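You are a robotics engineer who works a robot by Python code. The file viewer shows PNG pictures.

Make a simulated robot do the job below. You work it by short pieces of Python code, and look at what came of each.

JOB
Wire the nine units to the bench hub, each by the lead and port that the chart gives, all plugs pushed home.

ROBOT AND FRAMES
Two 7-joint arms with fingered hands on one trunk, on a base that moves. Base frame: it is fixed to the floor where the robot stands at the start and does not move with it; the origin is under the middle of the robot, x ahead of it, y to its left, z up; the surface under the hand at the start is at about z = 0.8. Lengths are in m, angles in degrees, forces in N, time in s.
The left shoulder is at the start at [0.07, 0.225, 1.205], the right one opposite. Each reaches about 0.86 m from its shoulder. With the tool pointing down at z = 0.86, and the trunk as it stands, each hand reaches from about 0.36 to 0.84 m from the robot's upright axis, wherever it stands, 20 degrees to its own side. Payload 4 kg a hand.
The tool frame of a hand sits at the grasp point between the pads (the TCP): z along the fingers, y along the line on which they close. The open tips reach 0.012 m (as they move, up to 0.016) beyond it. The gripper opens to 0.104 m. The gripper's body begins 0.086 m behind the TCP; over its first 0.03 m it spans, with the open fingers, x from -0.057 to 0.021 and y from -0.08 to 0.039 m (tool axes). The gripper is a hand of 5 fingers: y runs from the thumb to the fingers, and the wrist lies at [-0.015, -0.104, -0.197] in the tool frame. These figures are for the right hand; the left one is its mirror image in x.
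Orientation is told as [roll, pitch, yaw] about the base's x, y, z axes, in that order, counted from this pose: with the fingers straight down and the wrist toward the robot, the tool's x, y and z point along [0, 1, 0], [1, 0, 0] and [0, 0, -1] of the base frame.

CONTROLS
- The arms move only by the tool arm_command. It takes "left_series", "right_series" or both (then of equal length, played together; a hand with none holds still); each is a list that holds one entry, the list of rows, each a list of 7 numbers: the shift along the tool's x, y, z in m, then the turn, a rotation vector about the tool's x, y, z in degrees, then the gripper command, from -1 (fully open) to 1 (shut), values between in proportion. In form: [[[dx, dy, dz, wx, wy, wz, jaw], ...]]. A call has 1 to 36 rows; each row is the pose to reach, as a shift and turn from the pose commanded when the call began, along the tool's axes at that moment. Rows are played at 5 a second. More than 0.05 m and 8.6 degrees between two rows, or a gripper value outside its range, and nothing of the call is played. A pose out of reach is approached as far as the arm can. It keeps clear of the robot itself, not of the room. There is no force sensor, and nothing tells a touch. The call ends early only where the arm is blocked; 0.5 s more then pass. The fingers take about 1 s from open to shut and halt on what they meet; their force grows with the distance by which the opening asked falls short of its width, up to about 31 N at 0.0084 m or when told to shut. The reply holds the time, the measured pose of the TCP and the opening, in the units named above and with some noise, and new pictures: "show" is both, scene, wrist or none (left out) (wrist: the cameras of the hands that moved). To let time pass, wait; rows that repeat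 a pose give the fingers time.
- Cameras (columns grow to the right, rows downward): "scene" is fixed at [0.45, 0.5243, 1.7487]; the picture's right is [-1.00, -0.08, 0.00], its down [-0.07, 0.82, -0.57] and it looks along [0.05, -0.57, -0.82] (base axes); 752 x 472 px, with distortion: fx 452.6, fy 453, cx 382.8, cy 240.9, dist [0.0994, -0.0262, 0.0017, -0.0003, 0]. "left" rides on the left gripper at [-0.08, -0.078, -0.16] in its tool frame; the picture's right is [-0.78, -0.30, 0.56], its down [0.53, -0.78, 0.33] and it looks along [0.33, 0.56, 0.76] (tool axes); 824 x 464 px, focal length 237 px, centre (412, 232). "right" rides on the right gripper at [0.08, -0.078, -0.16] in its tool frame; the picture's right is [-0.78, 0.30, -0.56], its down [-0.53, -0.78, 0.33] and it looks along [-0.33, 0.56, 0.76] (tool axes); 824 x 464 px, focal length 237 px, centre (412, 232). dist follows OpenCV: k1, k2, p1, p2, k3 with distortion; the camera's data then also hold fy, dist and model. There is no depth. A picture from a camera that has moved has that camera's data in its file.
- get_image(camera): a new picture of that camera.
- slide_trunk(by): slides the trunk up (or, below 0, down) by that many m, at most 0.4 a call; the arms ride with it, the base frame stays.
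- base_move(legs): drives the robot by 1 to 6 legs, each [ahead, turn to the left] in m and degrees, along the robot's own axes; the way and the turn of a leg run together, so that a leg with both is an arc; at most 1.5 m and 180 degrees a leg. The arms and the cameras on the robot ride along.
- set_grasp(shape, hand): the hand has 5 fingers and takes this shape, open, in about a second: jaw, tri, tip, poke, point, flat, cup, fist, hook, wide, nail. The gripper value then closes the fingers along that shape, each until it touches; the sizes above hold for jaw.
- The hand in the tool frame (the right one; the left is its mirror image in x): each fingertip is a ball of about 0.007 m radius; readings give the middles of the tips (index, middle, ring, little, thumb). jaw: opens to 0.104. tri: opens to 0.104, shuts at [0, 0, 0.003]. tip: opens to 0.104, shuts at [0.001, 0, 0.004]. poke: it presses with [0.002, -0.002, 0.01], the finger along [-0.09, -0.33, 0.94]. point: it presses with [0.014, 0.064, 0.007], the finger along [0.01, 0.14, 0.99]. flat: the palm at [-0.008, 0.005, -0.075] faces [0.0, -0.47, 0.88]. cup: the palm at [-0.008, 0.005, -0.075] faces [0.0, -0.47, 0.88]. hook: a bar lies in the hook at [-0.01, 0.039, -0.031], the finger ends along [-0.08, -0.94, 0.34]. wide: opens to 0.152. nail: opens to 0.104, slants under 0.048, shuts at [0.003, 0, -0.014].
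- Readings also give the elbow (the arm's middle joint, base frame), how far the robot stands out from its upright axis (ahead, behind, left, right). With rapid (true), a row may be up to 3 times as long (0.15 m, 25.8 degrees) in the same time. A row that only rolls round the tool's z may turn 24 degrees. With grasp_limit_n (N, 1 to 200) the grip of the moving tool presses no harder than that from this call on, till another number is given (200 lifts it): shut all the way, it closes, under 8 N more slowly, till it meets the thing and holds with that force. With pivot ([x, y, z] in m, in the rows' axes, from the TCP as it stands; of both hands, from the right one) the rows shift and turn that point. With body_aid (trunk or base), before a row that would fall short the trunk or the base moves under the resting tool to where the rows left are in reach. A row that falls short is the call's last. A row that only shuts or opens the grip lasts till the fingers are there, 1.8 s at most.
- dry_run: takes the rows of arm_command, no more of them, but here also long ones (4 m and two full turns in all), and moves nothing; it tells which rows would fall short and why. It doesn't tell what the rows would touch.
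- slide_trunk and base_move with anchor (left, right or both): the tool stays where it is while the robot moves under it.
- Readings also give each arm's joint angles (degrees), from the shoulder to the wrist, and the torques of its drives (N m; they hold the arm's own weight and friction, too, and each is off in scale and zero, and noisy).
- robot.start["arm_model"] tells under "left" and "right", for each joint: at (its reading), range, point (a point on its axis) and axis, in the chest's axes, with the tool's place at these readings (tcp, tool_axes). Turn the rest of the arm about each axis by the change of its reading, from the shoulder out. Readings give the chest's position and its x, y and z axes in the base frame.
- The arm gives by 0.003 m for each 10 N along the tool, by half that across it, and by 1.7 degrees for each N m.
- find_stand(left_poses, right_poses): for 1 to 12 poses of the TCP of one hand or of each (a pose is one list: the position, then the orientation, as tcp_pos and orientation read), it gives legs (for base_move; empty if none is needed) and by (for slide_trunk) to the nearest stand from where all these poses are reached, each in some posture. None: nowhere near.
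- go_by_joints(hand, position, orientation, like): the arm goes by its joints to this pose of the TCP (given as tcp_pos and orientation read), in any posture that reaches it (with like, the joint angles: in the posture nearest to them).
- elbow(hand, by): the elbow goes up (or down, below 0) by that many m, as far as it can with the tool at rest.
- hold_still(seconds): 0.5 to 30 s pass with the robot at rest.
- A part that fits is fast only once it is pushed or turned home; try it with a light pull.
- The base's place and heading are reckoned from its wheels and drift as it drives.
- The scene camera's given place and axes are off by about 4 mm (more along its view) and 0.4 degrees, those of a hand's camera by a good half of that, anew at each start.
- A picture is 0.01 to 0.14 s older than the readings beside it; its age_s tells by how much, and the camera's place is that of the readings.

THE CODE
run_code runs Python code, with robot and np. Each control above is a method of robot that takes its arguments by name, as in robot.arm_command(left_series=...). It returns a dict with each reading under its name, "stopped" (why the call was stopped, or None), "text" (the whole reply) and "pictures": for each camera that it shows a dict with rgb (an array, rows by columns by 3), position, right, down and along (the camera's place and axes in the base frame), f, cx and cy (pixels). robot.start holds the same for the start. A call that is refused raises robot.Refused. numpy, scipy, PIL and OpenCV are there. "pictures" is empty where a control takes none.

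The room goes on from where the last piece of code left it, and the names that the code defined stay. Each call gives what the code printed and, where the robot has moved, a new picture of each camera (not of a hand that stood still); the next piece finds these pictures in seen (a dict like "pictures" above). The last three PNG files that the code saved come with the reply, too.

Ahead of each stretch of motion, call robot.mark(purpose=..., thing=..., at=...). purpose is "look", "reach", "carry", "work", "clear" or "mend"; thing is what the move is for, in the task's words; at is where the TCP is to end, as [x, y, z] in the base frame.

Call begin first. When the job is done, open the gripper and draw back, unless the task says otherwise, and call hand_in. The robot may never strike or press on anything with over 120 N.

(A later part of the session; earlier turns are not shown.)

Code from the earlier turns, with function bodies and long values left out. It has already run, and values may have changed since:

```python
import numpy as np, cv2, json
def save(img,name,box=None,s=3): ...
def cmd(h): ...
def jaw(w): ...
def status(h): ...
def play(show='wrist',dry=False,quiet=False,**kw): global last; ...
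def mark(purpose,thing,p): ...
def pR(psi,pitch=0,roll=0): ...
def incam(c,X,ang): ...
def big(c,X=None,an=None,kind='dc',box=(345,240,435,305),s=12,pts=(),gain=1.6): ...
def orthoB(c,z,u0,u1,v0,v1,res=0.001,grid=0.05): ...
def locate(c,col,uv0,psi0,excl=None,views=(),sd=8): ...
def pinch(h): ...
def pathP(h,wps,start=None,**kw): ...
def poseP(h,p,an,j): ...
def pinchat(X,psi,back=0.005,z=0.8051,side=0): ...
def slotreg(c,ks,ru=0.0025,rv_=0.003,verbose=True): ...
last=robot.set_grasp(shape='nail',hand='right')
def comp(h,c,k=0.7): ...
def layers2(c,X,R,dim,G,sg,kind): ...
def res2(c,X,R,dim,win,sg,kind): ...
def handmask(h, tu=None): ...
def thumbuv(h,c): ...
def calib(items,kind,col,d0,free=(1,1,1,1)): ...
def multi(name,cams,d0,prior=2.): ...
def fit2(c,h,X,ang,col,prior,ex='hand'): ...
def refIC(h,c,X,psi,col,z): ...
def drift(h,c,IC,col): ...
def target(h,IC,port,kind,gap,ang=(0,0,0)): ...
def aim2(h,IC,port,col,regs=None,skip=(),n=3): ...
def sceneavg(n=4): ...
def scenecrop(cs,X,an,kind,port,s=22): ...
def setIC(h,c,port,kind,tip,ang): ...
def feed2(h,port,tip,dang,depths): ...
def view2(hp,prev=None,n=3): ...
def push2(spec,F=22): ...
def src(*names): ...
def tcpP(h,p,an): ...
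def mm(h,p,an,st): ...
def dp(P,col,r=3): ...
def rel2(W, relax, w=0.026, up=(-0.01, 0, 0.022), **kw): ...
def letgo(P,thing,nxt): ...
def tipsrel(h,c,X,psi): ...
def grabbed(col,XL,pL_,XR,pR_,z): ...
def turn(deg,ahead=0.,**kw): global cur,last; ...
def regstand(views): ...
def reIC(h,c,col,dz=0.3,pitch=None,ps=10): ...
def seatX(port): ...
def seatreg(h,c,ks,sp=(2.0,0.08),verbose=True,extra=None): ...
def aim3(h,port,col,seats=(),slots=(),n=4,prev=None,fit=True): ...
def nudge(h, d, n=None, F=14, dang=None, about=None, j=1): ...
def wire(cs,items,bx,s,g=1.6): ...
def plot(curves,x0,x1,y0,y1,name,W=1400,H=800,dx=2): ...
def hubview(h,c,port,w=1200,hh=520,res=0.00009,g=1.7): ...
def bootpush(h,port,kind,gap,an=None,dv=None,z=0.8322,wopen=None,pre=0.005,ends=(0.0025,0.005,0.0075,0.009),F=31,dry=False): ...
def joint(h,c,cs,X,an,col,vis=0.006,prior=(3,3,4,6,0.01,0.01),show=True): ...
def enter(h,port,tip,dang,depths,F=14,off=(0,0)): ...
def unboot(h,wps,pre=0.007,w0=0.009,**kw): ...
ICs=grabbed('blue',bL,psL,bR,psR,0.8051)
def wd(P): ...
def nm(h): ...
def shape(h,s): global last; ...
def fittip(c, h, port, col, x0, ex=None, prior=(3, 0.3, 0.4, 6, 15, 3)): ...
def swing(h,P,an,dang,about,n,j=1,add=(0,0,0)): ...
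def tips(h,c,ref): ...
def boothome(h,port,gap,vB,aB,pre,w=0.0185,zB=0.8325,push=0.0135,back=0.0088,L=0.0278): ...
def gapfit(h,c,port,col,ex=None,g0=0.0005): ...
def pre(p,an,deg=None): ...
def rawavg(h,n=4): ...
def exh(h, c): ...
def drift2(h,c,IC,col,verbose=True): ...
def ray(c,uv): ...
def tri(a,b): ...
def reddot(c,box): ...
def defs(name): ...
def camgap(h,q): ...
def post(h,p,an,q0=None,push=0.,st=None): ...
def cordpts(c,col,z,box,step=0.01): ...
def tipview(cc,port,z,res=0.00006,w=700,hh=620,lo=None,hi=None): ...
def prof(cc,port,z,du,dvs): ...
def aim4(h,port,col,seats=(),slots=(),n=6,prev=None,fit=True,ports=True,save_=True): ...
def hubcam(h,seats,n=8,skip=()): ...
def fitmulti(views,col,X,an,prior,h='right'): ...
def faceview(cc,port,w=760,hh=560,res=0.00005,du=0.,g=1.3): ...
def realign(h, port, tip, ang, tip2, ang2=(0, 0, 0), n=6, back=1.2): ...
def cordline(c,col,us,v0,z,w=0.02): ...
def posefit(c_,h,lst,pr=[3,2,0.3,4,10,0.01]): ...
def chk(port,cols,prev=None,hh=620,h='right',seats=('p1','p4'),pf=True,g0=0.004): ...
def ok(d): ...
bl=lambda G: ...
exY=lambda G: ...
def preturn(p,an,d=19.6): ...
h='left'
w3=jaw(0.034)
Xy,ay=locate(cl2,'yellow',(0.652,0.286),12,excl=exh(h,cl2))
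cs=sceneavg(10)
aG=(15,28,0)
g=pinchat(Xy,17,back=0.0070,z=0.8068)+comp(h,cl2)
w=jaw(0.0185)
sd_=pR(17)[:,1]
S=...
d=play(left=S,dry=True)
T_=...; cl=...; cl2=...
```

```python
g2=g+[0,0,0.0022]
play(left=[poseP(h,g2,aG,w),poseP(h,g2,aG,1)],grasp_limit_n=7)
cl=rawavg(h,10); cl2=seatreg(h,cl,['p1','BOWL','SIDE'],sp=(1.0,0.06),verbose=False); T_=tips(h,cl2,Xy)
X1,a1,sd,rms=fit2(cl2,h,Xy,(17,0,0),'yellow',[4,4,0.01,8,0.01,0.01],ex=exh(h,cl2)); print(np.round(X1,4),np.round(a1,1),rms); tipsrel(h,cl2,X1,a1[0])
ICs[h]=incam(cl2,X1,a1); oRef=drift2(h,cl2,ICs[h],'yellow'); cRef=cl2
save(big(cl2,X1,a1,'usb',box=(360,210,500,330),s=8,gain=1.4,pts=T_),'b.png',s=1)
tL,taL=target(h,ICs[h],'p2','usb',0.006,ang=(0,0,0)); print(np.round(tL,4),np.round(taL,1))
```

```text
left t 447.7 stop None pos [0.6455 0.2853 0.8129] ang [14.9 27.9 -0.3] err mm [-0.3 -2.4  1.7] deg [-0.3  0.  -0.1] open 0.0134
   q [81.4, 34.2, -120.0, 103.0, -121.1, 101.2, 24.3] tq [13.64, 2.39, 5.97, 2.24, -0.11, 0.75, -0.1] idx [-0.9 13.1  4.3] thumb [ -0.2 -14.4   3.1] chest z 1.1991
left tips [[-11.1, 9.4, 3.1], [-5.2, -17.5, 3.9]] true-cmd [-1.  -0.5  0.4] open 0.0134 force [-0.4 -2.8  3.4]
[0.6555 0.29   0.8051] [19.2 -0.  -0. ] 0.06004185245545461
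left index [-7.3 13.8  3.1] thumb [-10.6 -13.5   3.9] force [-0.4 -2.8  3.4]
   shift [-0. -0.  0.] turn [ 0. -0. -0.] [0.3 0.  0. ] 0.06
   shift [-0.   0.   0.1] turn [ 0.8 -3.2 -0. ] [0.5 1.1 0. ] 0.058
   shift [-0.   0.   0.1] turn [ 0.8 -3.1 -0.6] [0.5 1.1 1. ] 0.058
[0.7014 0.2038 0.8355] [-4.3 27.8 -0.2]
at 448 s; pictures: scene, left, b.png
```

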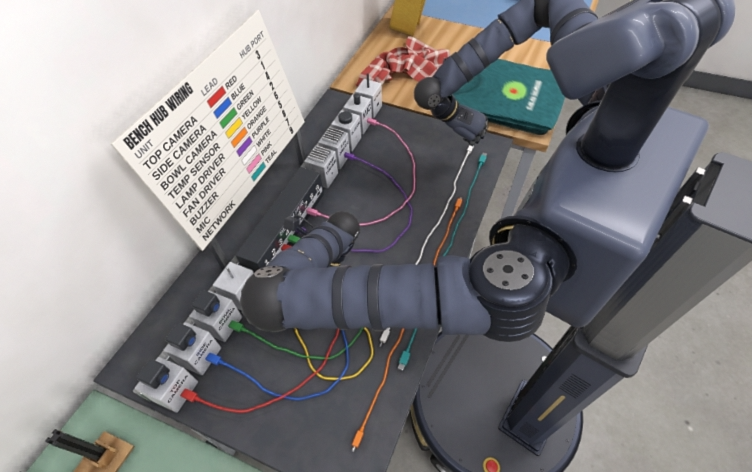

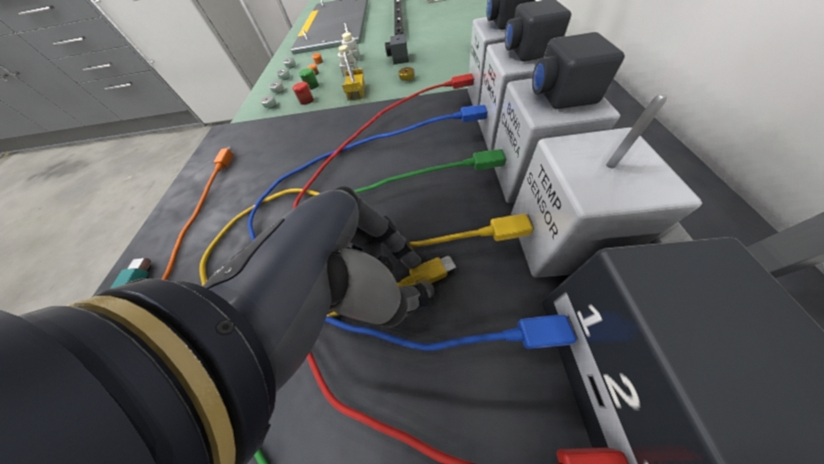

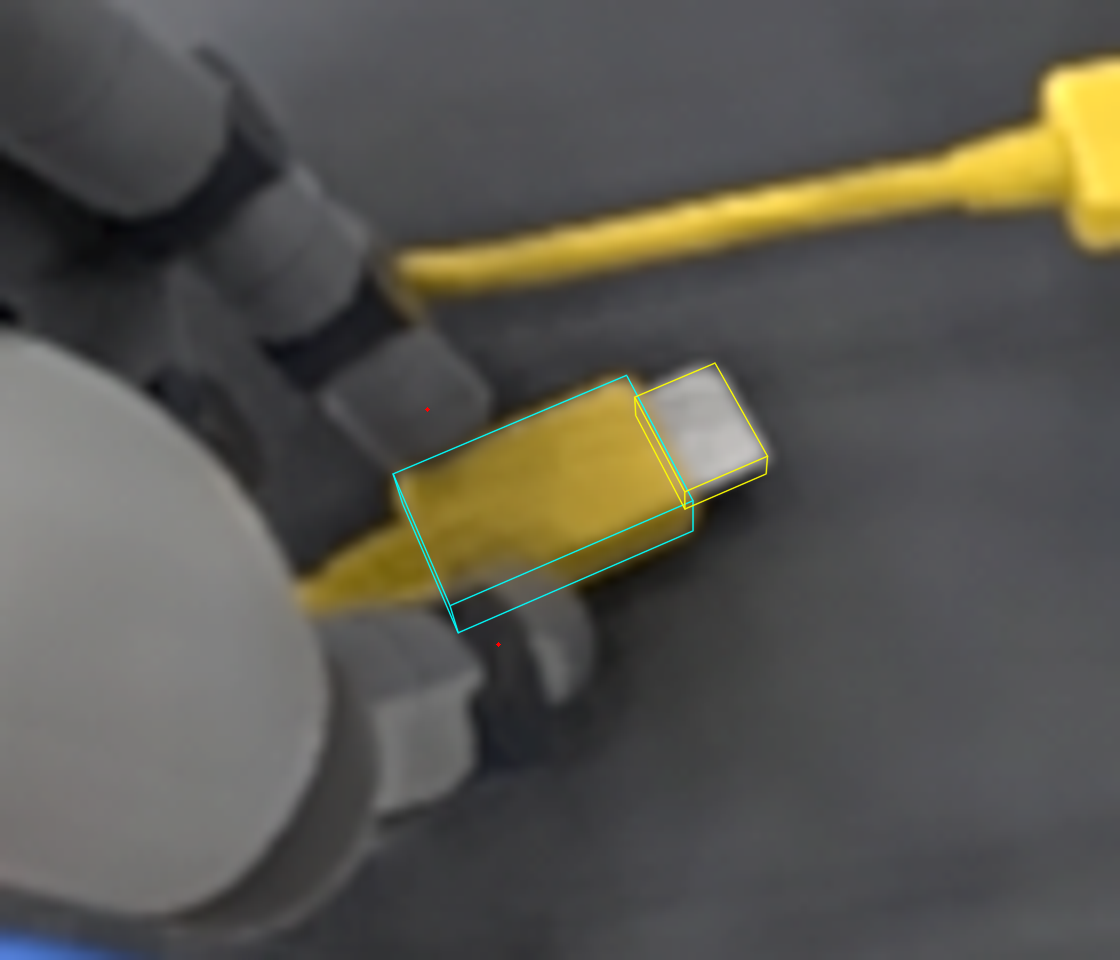

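```python
pr=pinch(h); tL,taL=target(h,ICs[h],'p2','usb',0.008,ang=(2,0,0)); tL=tL+[0.0008,0,0.0008]
S=pathP(h,[(pr+[0,-0.001,0.010],aG,1),(pr+[0.002,-0.012,0.032],(10,28,0),1),((0.655,0.240,0.848),(3,28,0),1),((0.668,0.206,0.844),taL,1),(tL+[-0.012,0,0.002],taL,1),(tL,taL,1)],vp=0.013,va=4)
d=play(left=S,dry=True)
if ok(d):
    mark('carry','yellow lead, hub port 2',S[-1][0]); play(left=S,grasp_limit_n=8); TQ0=last
    c,o,pv=aim4(h,'p2','yellow',seats=['p1','p3','p4'],n=10); slotreg(c,['p2'])
    save(np.hstack([big(cRef,box=(385,235,475,320),s=8,gain=1.4),big(c,box=(385,235,475,320),s=8,gain=1.4)]),'b.png',s=1)
    save(faceview(c,'p2'),'s.png',s=1)
```

```text
13 rows: every row is in reach
left fingertips at the last pose, as now bent (base frame): [[0.733, -0.016, 0.835], [0.697, -0.019, 0.877], [0.678, -0.016, 0.877], [0.666, -0.013, 0.876], [0.723, -0.041, 0.836]]
left t 451.3 stop None pos [0.6972 0.2026 0.8367] ang [-2.2 27.7 -0.2] err mm [ 0.4 -1.1 -1.8] deg [-0.   0.1  0.1] open 0.009
   q [85.2, 25.6, -119.0, 97.3, -124.7, 97.5, 9.5] tq [17.47, 1.85, 7.83, 2.11, -0.54, 1.02, -0.05] idx [-0.7 13.2  4.8] thumb [  0.3 -14.1   3.6] chest z 1.1982
left pred tip [-7.6  0.7 -0.3] [ 1.9 -0.1  0. ] ['p2', 'p6']
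left tips [[-38.3, 13.5, 2.3], [-40.9, -13.7, 2.9]] true-cmd [-0.4 -0.1 -1.1] open 0.009 force [0. 0. 0.]
   shift [-0.3 -0.5 -0. ] turn [-4.4 -0.  -0. ] [0.4 0.  0. ] 0.058
   shift [-0.3 -0.4 -0.1] turn [-3.9 -2.1 -0. ] [0.5 1.2 0. ] 0.057
   shift [-0.3 -0.4 -0. ] turn [-4.1 -1.8 -2. ] [0.5 1.1 1.3] 0.056
   tip [-7.9 -1.6 -0.3] [-2.4 -0.1  0. ]
   tip [-7.9 -1.4 -1.2] [-2.  -2.2  0. ]
slots {'p2': (np.float64(0.1), np.float64(-0.0), 28)} -> [ 0.1 -0.   0. ]
at 451 s; pictures: scene, left, a.png, b.png, s.png
```

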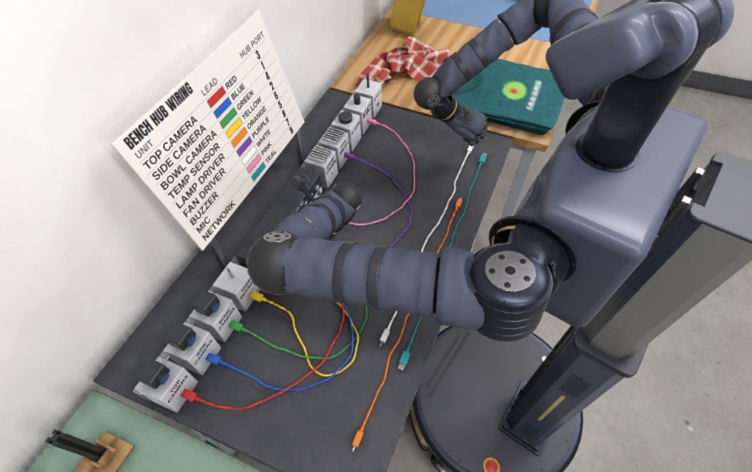

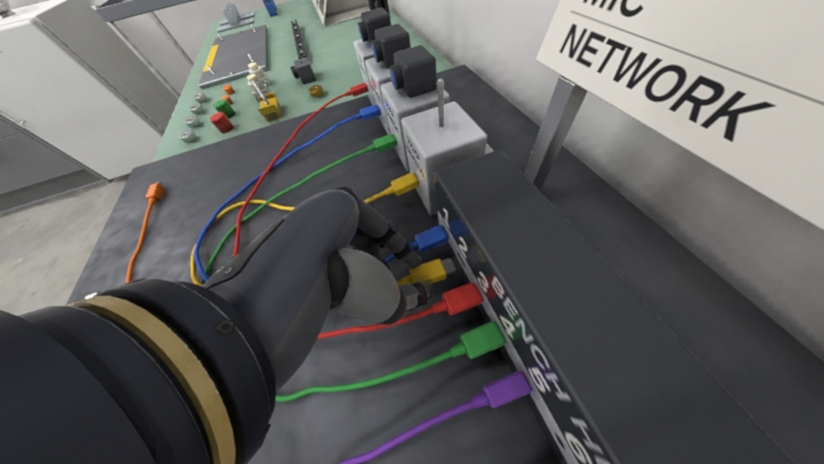

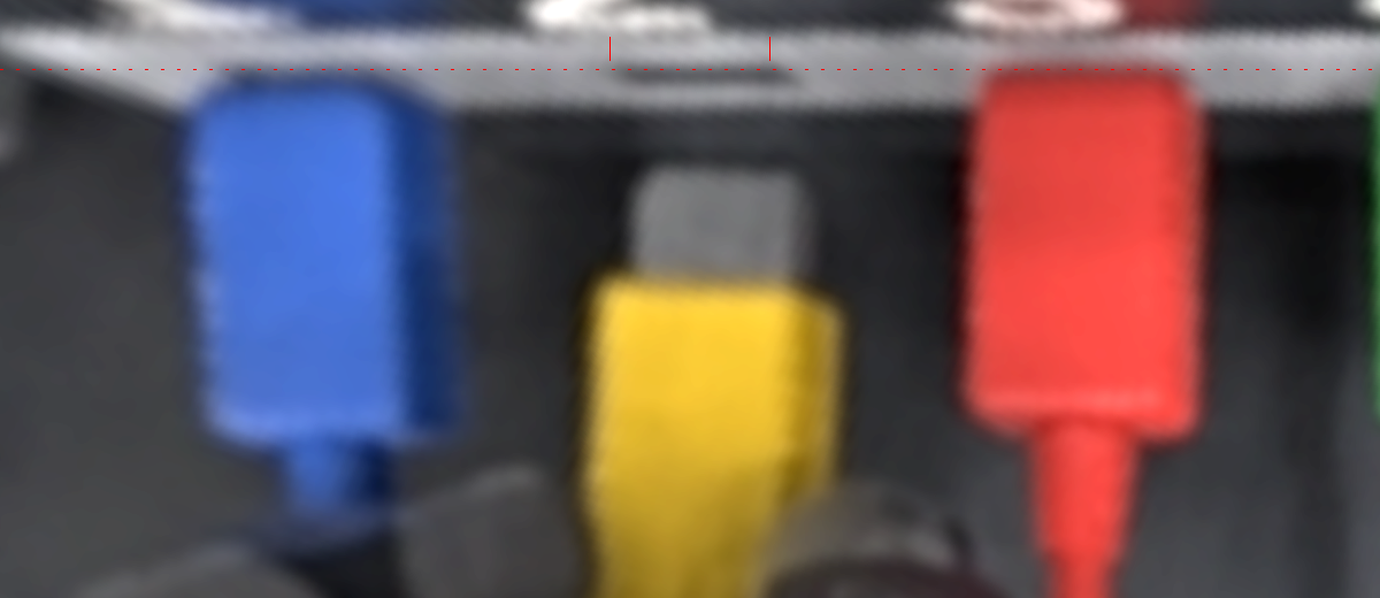

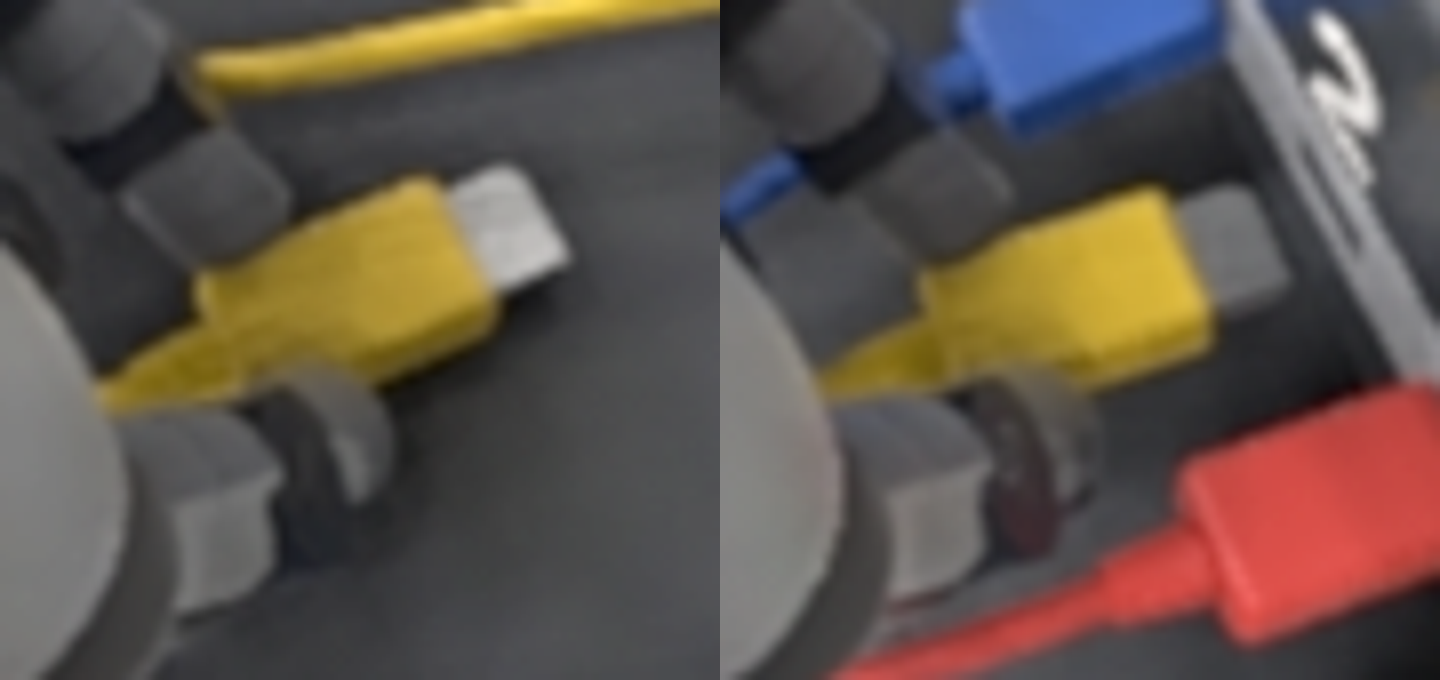

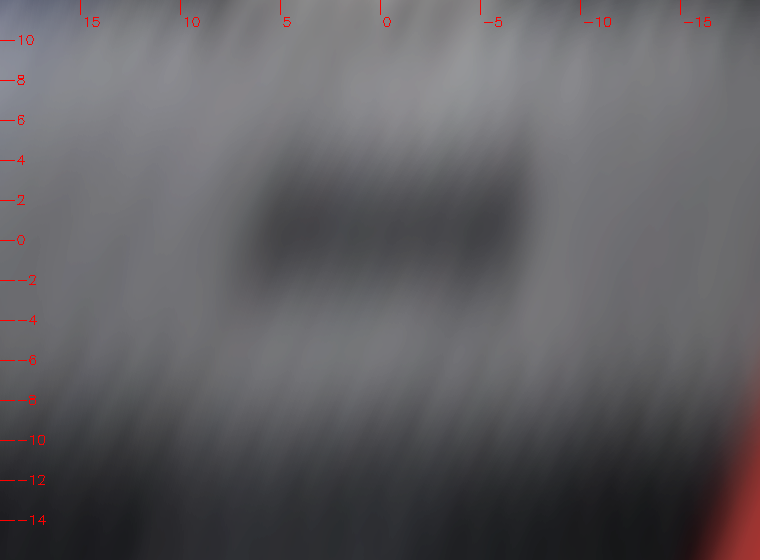

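```python
mark('work','yellow lead, hub port 2',cmd(h)[0]+[0.016,0,0])
enter(h,'p2',(-7.9,-1.6,-0.1),(3.0,0,0),(-6.0,-3.5,-1.5),F=9)
c,o,pv=aim4(h,'p2','yellow',seats=['p3','p4','p5'],n=10,prev=pv); slotreg(c,['p2']); status(h)
```

```text
left pred tip [-2.9  2.8 -0.3] [ 5.  -0.2  0. ] ['p2', 'p6']
left tips [[-34.6, 13.1, 2.9], [-35.3, -13.3, 3.1]] true-cmd [-1.9  0.4 -1.1] open 0.009 force [-0.2  0.7 -0.3]
   shift [-0.2 -0.6 -0. ] turn [-4.9 -0.  -0. ] [0.4 0.  0. ] 0.056
   shift [-0.1 -0.4 -0.1] turn [-3.6 -4.3 -0. ] [0.5 1.2 0. ] 0.053
   shift [-0.2 -0.5 -0.1] turn [-4.1 -3.5 -3.8] [0.5 1.1 1.1] 0.051
   tip [-2.9  0.3 -0.3] [ 0.1 -0.2  0. ]
   tip [-3.   0.9 -2.2] [ 1.4 -4.6  0. ]
slots {'p2': (np.float64(-0.1), np.float64(0.1), 26)} -> [-0.1  0.1  0. ]
left t 452.2 stop None pos [0.702  0.2033 0.8371] ang [ 0.7 27.7 -0.3] err mm [-1.1 -0.2 -1.5] deg [-0.1  0.1  0. ] open 0.009
   q [84.7, 24.6, -118.0, 94.5, -123.1, 98.2, 10.0] tq [17.84, 1.15, 8.08, 2.01, -0.6, 0.94, -0.06] idx [-0.6 12.3  4.2] thumb [  0.3 -14.1   3.6] chest z 1.1982
at 452 s; pictures: scene, left, a.png
```

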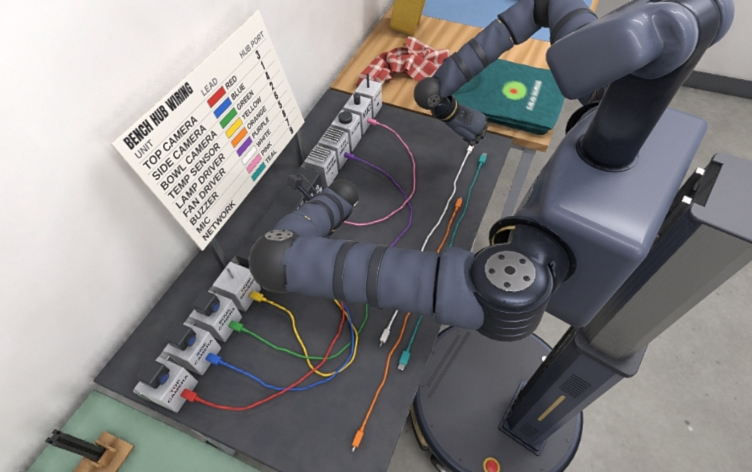

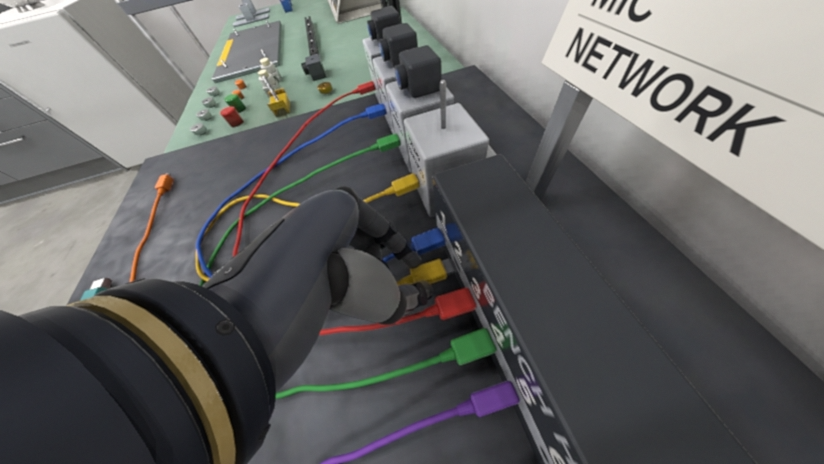

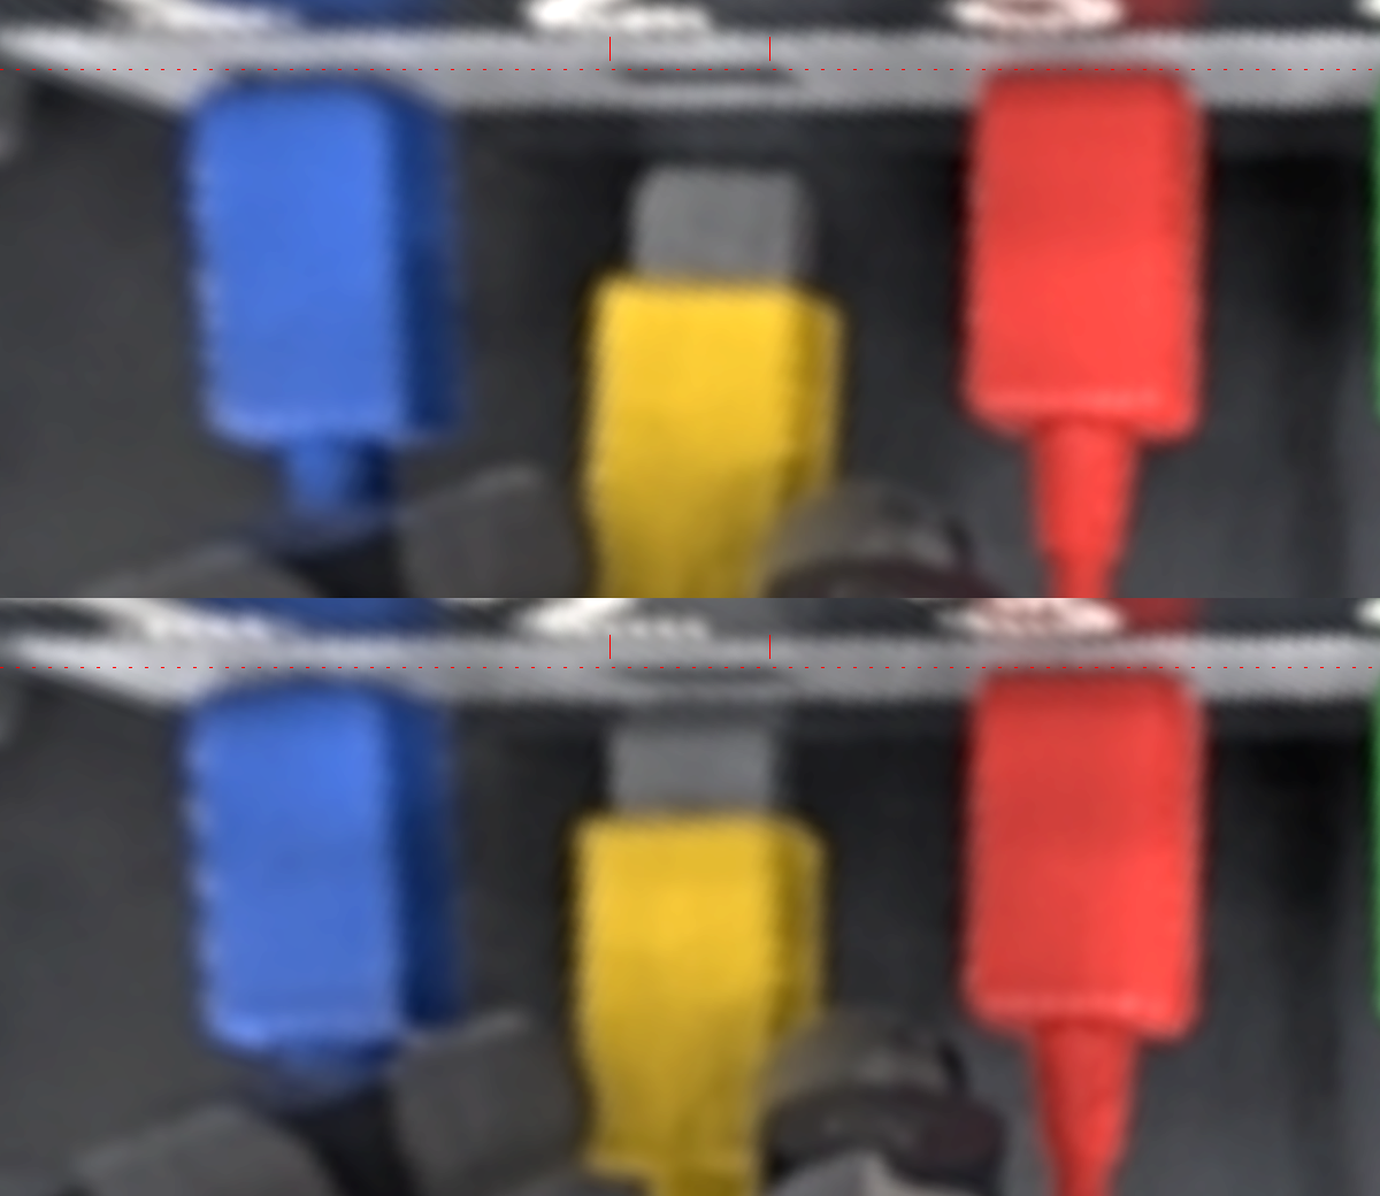

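```python
gapfit(h,c,'p1','blue',exh(h,c))
enter(h,'p2',(-2.9,0.4,-0.6),(0.8,0,0),(-1.0,0.8,2.4,4.0),F=10)
c,o,pv=aim4(h,'p2','yellow',seats=['p3','p4','p5'],n=10,prev=pv,ports=False); status(h); gapfit(h,c,'p1','blue',exh(h,c))
```

```text
p1 gap 1.97 v -1.2 yaw 3.3 0.064
left pred tip [3.3 2.7 0.3] [ 5.9 -0.2 -0. ] []
left tips [[-28.5, 12.5, 3.4], [-29.8, -13.6, 4.2]] true-cmd [-2.6  0.6 -1.1] open 0.0094 force [-4.9  0.1  0.6]
   shift [-1.5 -0.7  0. ] turn [-5.6  0.  -0. ] [0.3 0.  0. ] 0.043
   shift [-1.4 -0.8  0.1] turn [-6.4  2.9 -0. ] [0.5 1.1 0. ] 0.042
   shift [-1.4 -0.8  0.1] turn [-6.4  2.9 -3.3] [0.4 1.  1.4] 0.04
   tip [ 2.1 -0.4  0.3] [ 0.3 -0.2 -0. ]
   tip [ 2.1 -0.9  1.5] [-0.5  2.7 -0. ]
left t 453.5 stop None pos [0.708  0.2024 0.8389] ang [ 1.7 27.6 -0.2] err mm [-2.  -0.3 -0.3] deg [-0.   0.2  0.2] open 0.0094
   q [84.7, 24.1, -117.6, 92.6, -122.3, 98.2, 9.2] tq [19.57, 1.64, 8.23, 0.21, -1.16, 0.79, 0.09] idx [-0.6 12.3  4.2] thumb [  0.8 -13.7   2.6] chest z 1.1995
   p1 gap 1.09 v -1.7 yaw 3.5 0.069
at 453 s; pictures: scene, left, a.png
```

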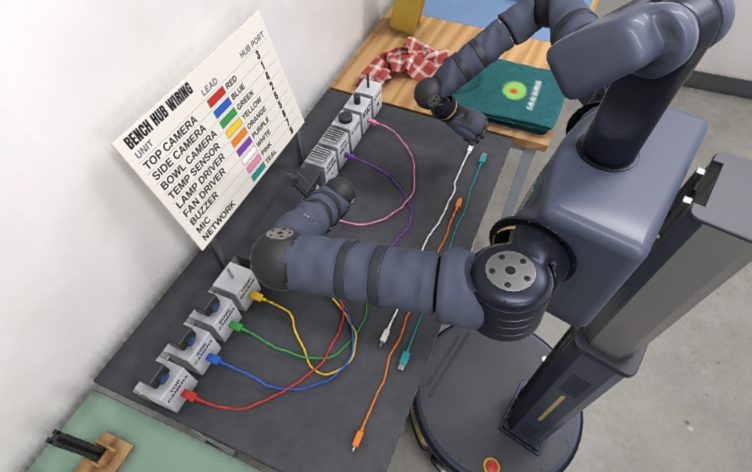

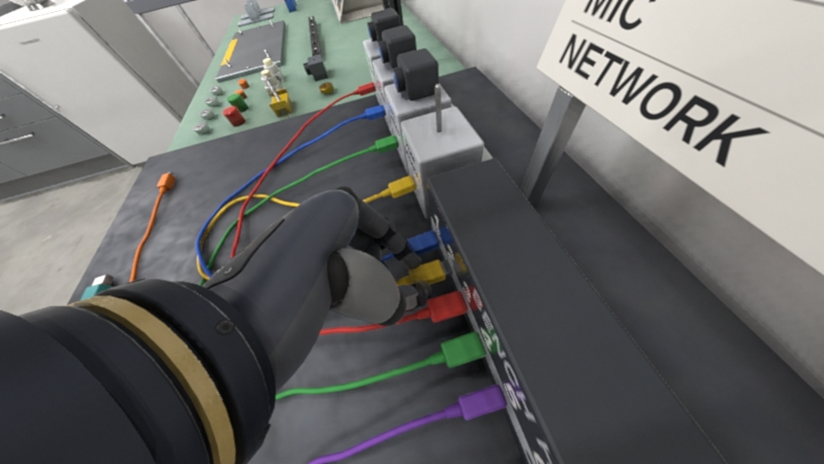

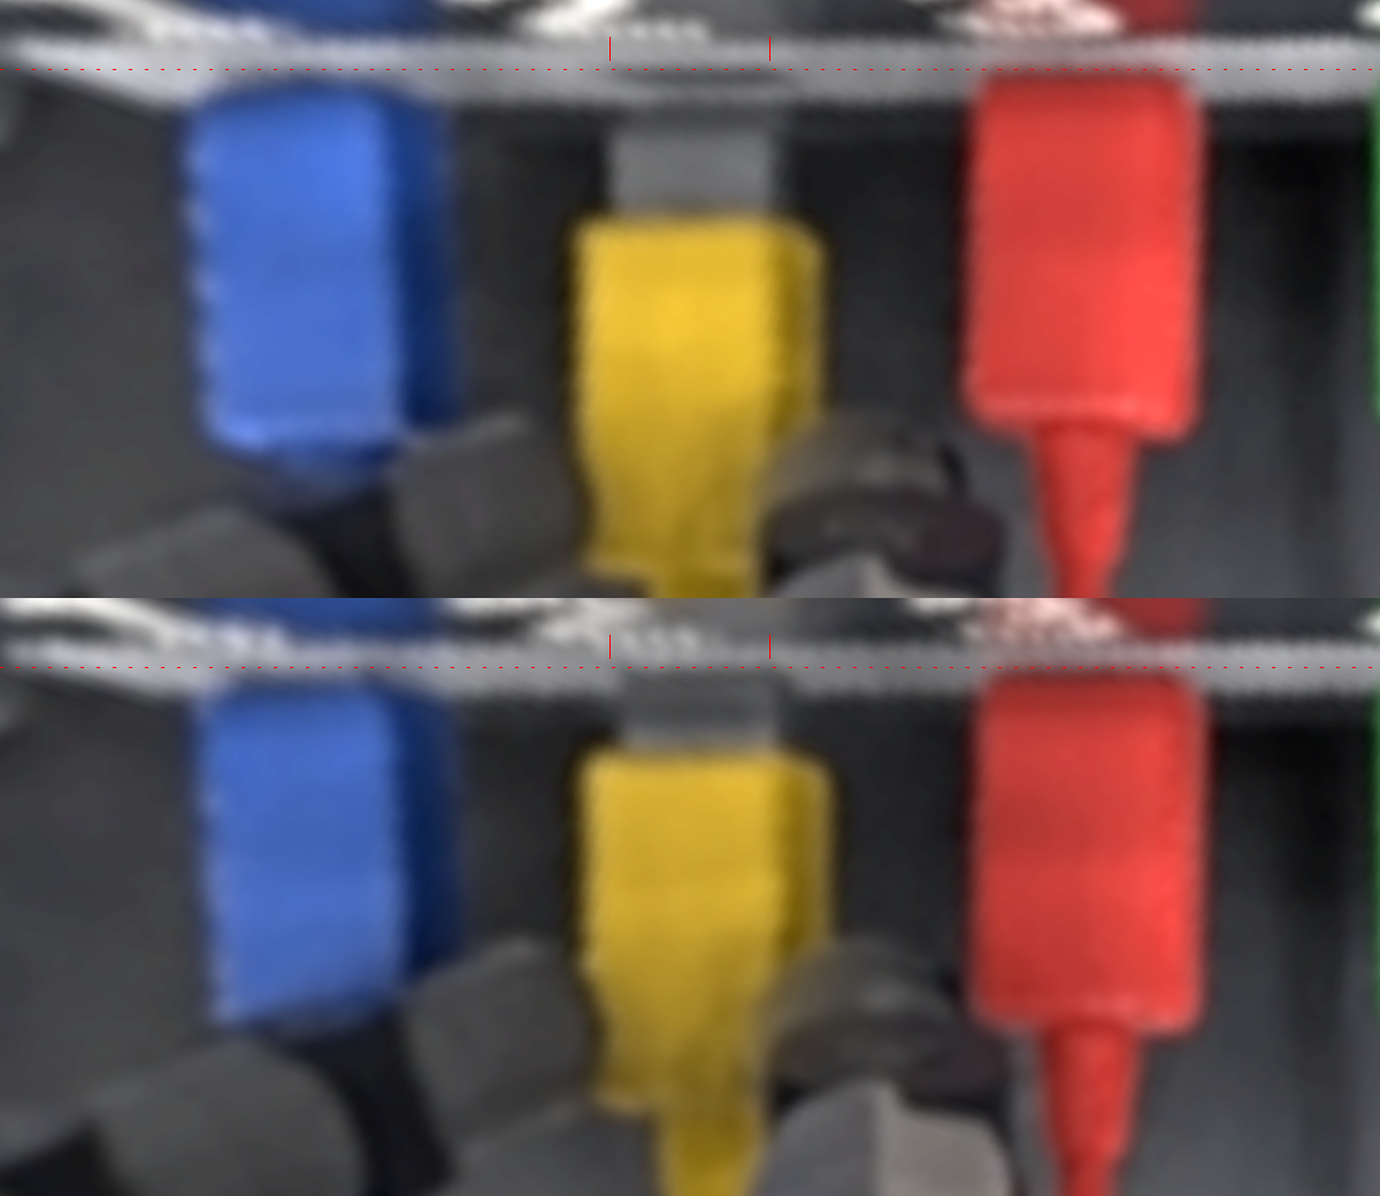

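```python
nudge(h,(4.5,0.4,-0.4),n=3,F=11,dang=(1.0,0,0),about=pinch(h))
c,o,pv=aim4(h,'p2','yellow',seats=['p3','p4','p5'],n=10,prev=pv,ports=False); status(h)
```

```text
left pred tip [ 5.9  3.5 -0.1] [ 6.7 -0.5  0.1] []
left tips [[-26.8, 13.0, 3.5], [-28.0, -11.2, 3.2]] true-cmd [-4.5  0.5 -0.8] open 0.0092 force [-8.   0.4  1.7]
   shift [-2.6 -0.3  0. ] turn [-8.7  0.  -0. ] [0.3 0.  0. ] 0.04
   shift [-2.6 -0.3  0.1] turn [-8.  -2.4 -0. ] [0.5 1.1 0. ] 0.041
   shift [-2.6 -0.4  0.1] turn [-9.2  1.2 -3.6] [0.4 1.  1.4] 0.038
   tip [ 3.5 -0.6 -0.1] [-2.  -0.5  0.1]
   tip [ 3.4 -0.3 -1. ] [-1.2 -2.9  0.1]
left t 454.6 stop None pos [0.7101 0.2034 0.8399] ang [ 2.5 27.3 -0.1] err mm [-4.4  0.3  1.1] deg [0.  0.5 0. ] open 0.0092
   q [84.5, 23.7, -117.3, 91.2, -121.7, 98.3, 8.7] tq [20.52, 2.03, 8.34, -0.59, -1.68, 0.5, 0.11] idx [-0.1 12.5  3.7] thumb [  2.  -11.6   3. ] chest z 1.1992
at 455 s; pictures: scene, a.png
```

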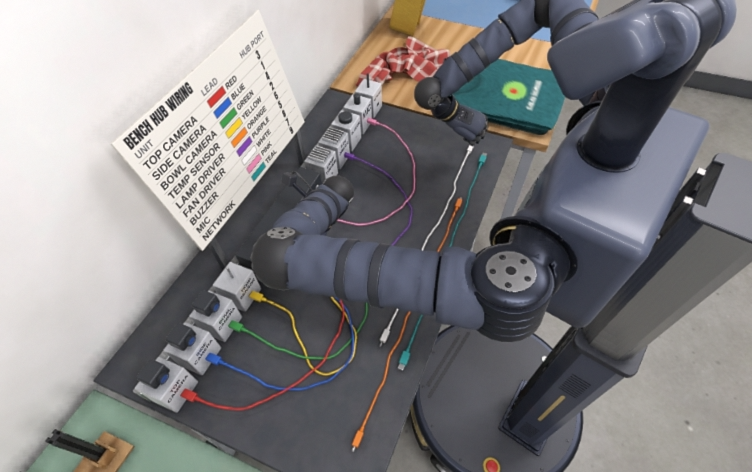

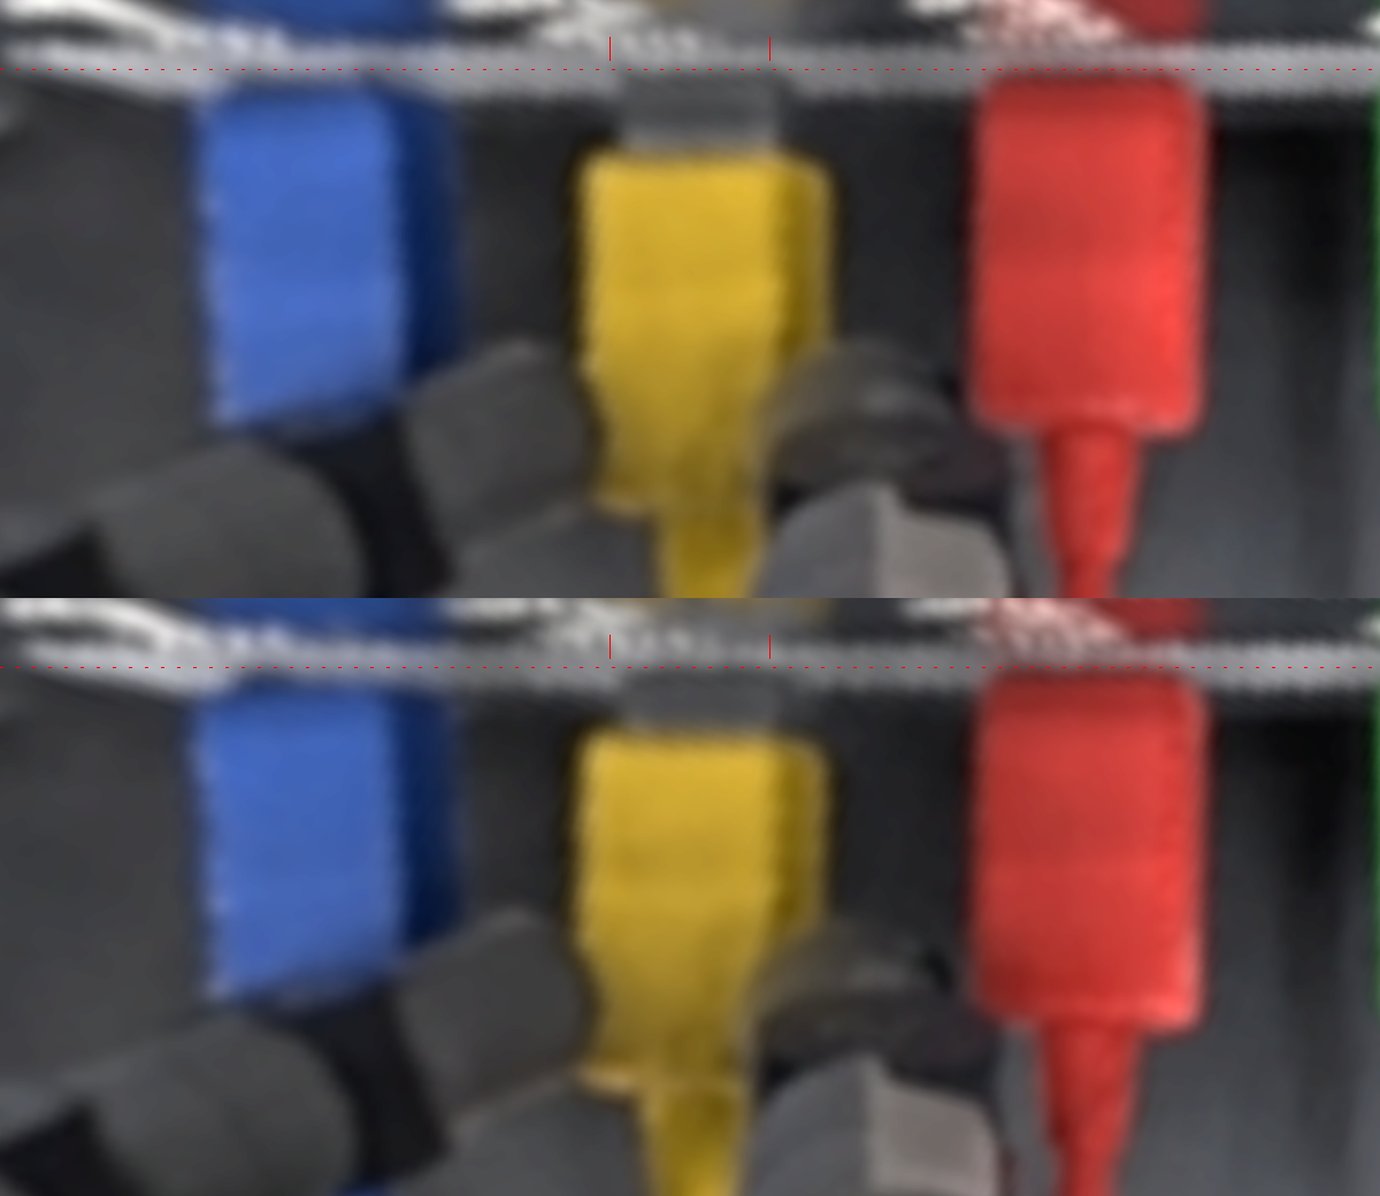

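```python
nudge(h,(4.5,-1.3,-0.4),n=3,F=13,dang=(1.0,0,0),about=pinch(h))
c,o,pv=aim4(h,'p2','yellow',seats=['p3','p4','p5'],n=10,prev=pv,ports=False); status(h)
```

```text
left pred tip [ 7.3  3.1 -0.3] [ 7.8 -0.6  0. ] []
left tips [[-25.5, 12.0, 3.3], [-25.6, -12.3, 3.7]] true-cmd [-7.5  0.9 -0.6] open 0.0092 force [-12.1   0.7   2.5]
   shift [-3.   0.4 -0. ] turn [-7.4  0.  -0. ] [0.3 0.  0. ] 0.05
   shift [-2.8  0.3  0.1] turn [-10.1   7.5  -0. ] [0.5 1.2 0. ] 0.044
   shift [-2.9  0.3  0.1] turn [-9.6  6.5 -5.5] [0.5 1.2 1.2] 0.041
   tip [ 4.5  0.1 -0.3] [ 0.4 -0.6  0. ]
   tip [ 4.5 -1.1  2.8] [-2.3  6.9  0. ]
left t 455.4 stop None pos [0.7119 0.2009 0.8369] ang [ 3.5 27.3 -0.1] err mm [-7.1 -0.7 -1.5] deg [0.  0.5 0. ] open 0.0092
   q [84.1, 23.2, -117.0, 89.9, -121.2, 98.4, 8.9] tq [20.57, 1.68, 9.19, -2.01, -2.28, 0.23, 0.3] idx [-0.1 12.5  3.7] thumb [  1.1 -11.8   2.7] chest z 1.1997
at 455 s; pictures: scene, a.png
```

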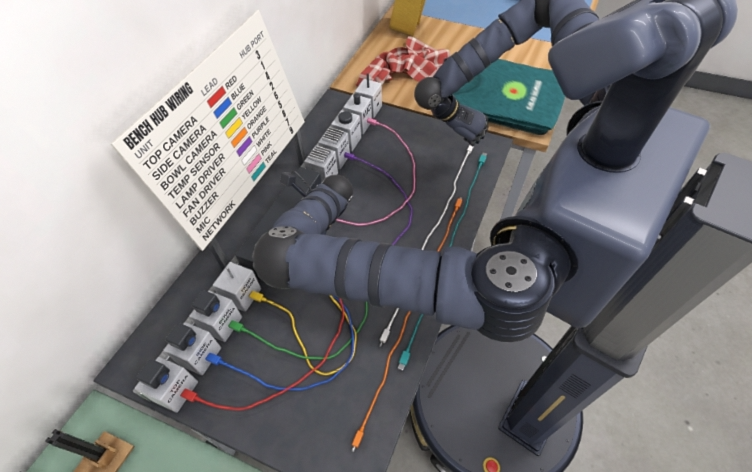

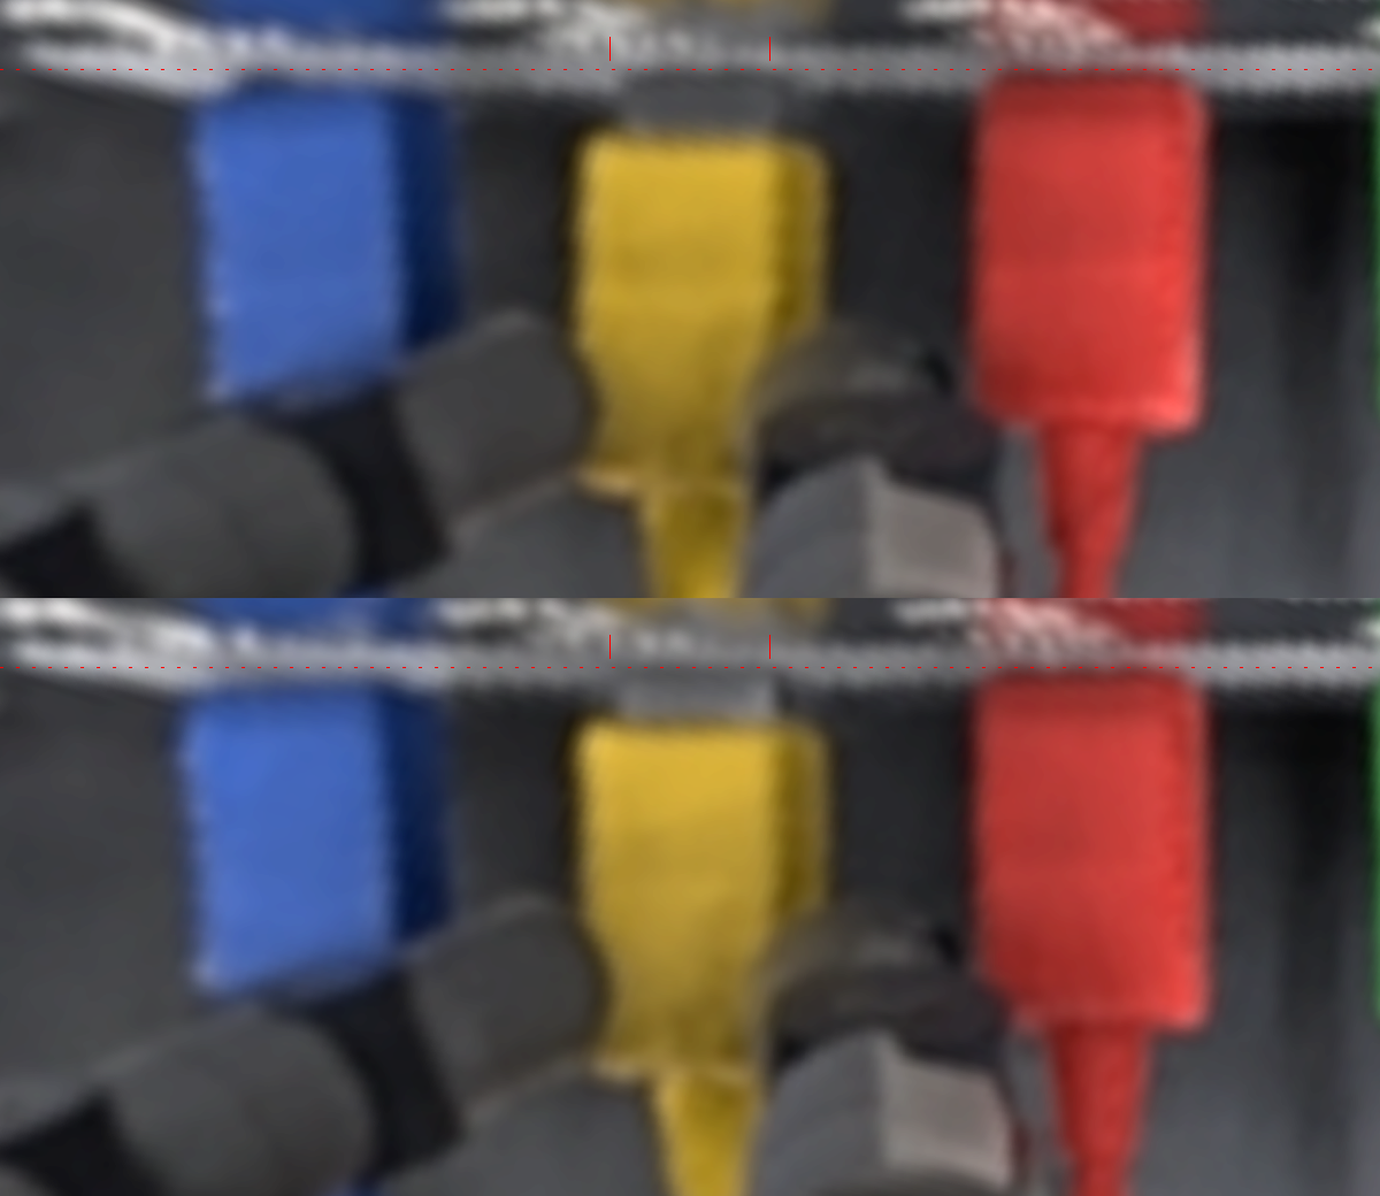

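```python
p0,R0=cmd(h)
play(left=[(p0+np.array(d_)*1e-3,R0,1) for d_ in((0,0.2,0.9),(0.6,0.3,1.7),(1.8,0.3,2.0),(3.0,0.3,2.0))],grasp_limit_n=14,quiet=True)
c,o,pv=aim4(h,'p2','yellow',seats=['p3','p4','p5'],n=10,prev=pv,ports=False); status(h)
```

```text
left pred tip [10.5  4.   2.4] [ 8.  -0.6  0.1] []
left tips [[-20.4, 12.6, 6.7], [-22.4, -11.6, 6.4]] true-cmd [-7.3  1.3  0.1] open 0.0096 force [-12.7   1.7   1.7]
   shift [-1.9 -0.1  0. ] turn [-12.7  -0.    0. ] [0.4 0.  0. ] 0.102
   shift [-1.8 -0.  -0.1] turn [ -4.5 -18.6  -0. ] [0.6 1.2 0. ] 0.112
   shift [-1.8  0.1 -0.3] turn [ -3.9 -18.4  -8.3] [0.6 1.2 1.3] 0.138
   tip [ 8.7 -1.5  2.4] [-4.7 -0.6  0.1]
   tip [ 7.6  1.8 -5. ] [  3.5 -19.2   0.1]
left t 456.4 stop None pos [0.7157 0.2039 0.8401] ang [ 3.6 27.3 -0.1] err mm [-6.3  1.9 -0.3] deg [0.  0.5 0.1] open 0.0096
   q [84.4, 23.2, -116.8, 89.4, -121.0, 98.3, 8.3] tq [21.77, 1.51, 9.67, -2.07, -2.4, 0.04, 0.28] idx [-2.2 12.2  4. ] thumb [  1.1 -11.8   2.7] chest z 1.1997
at 456 s; pictures: scene, left, a.png
```

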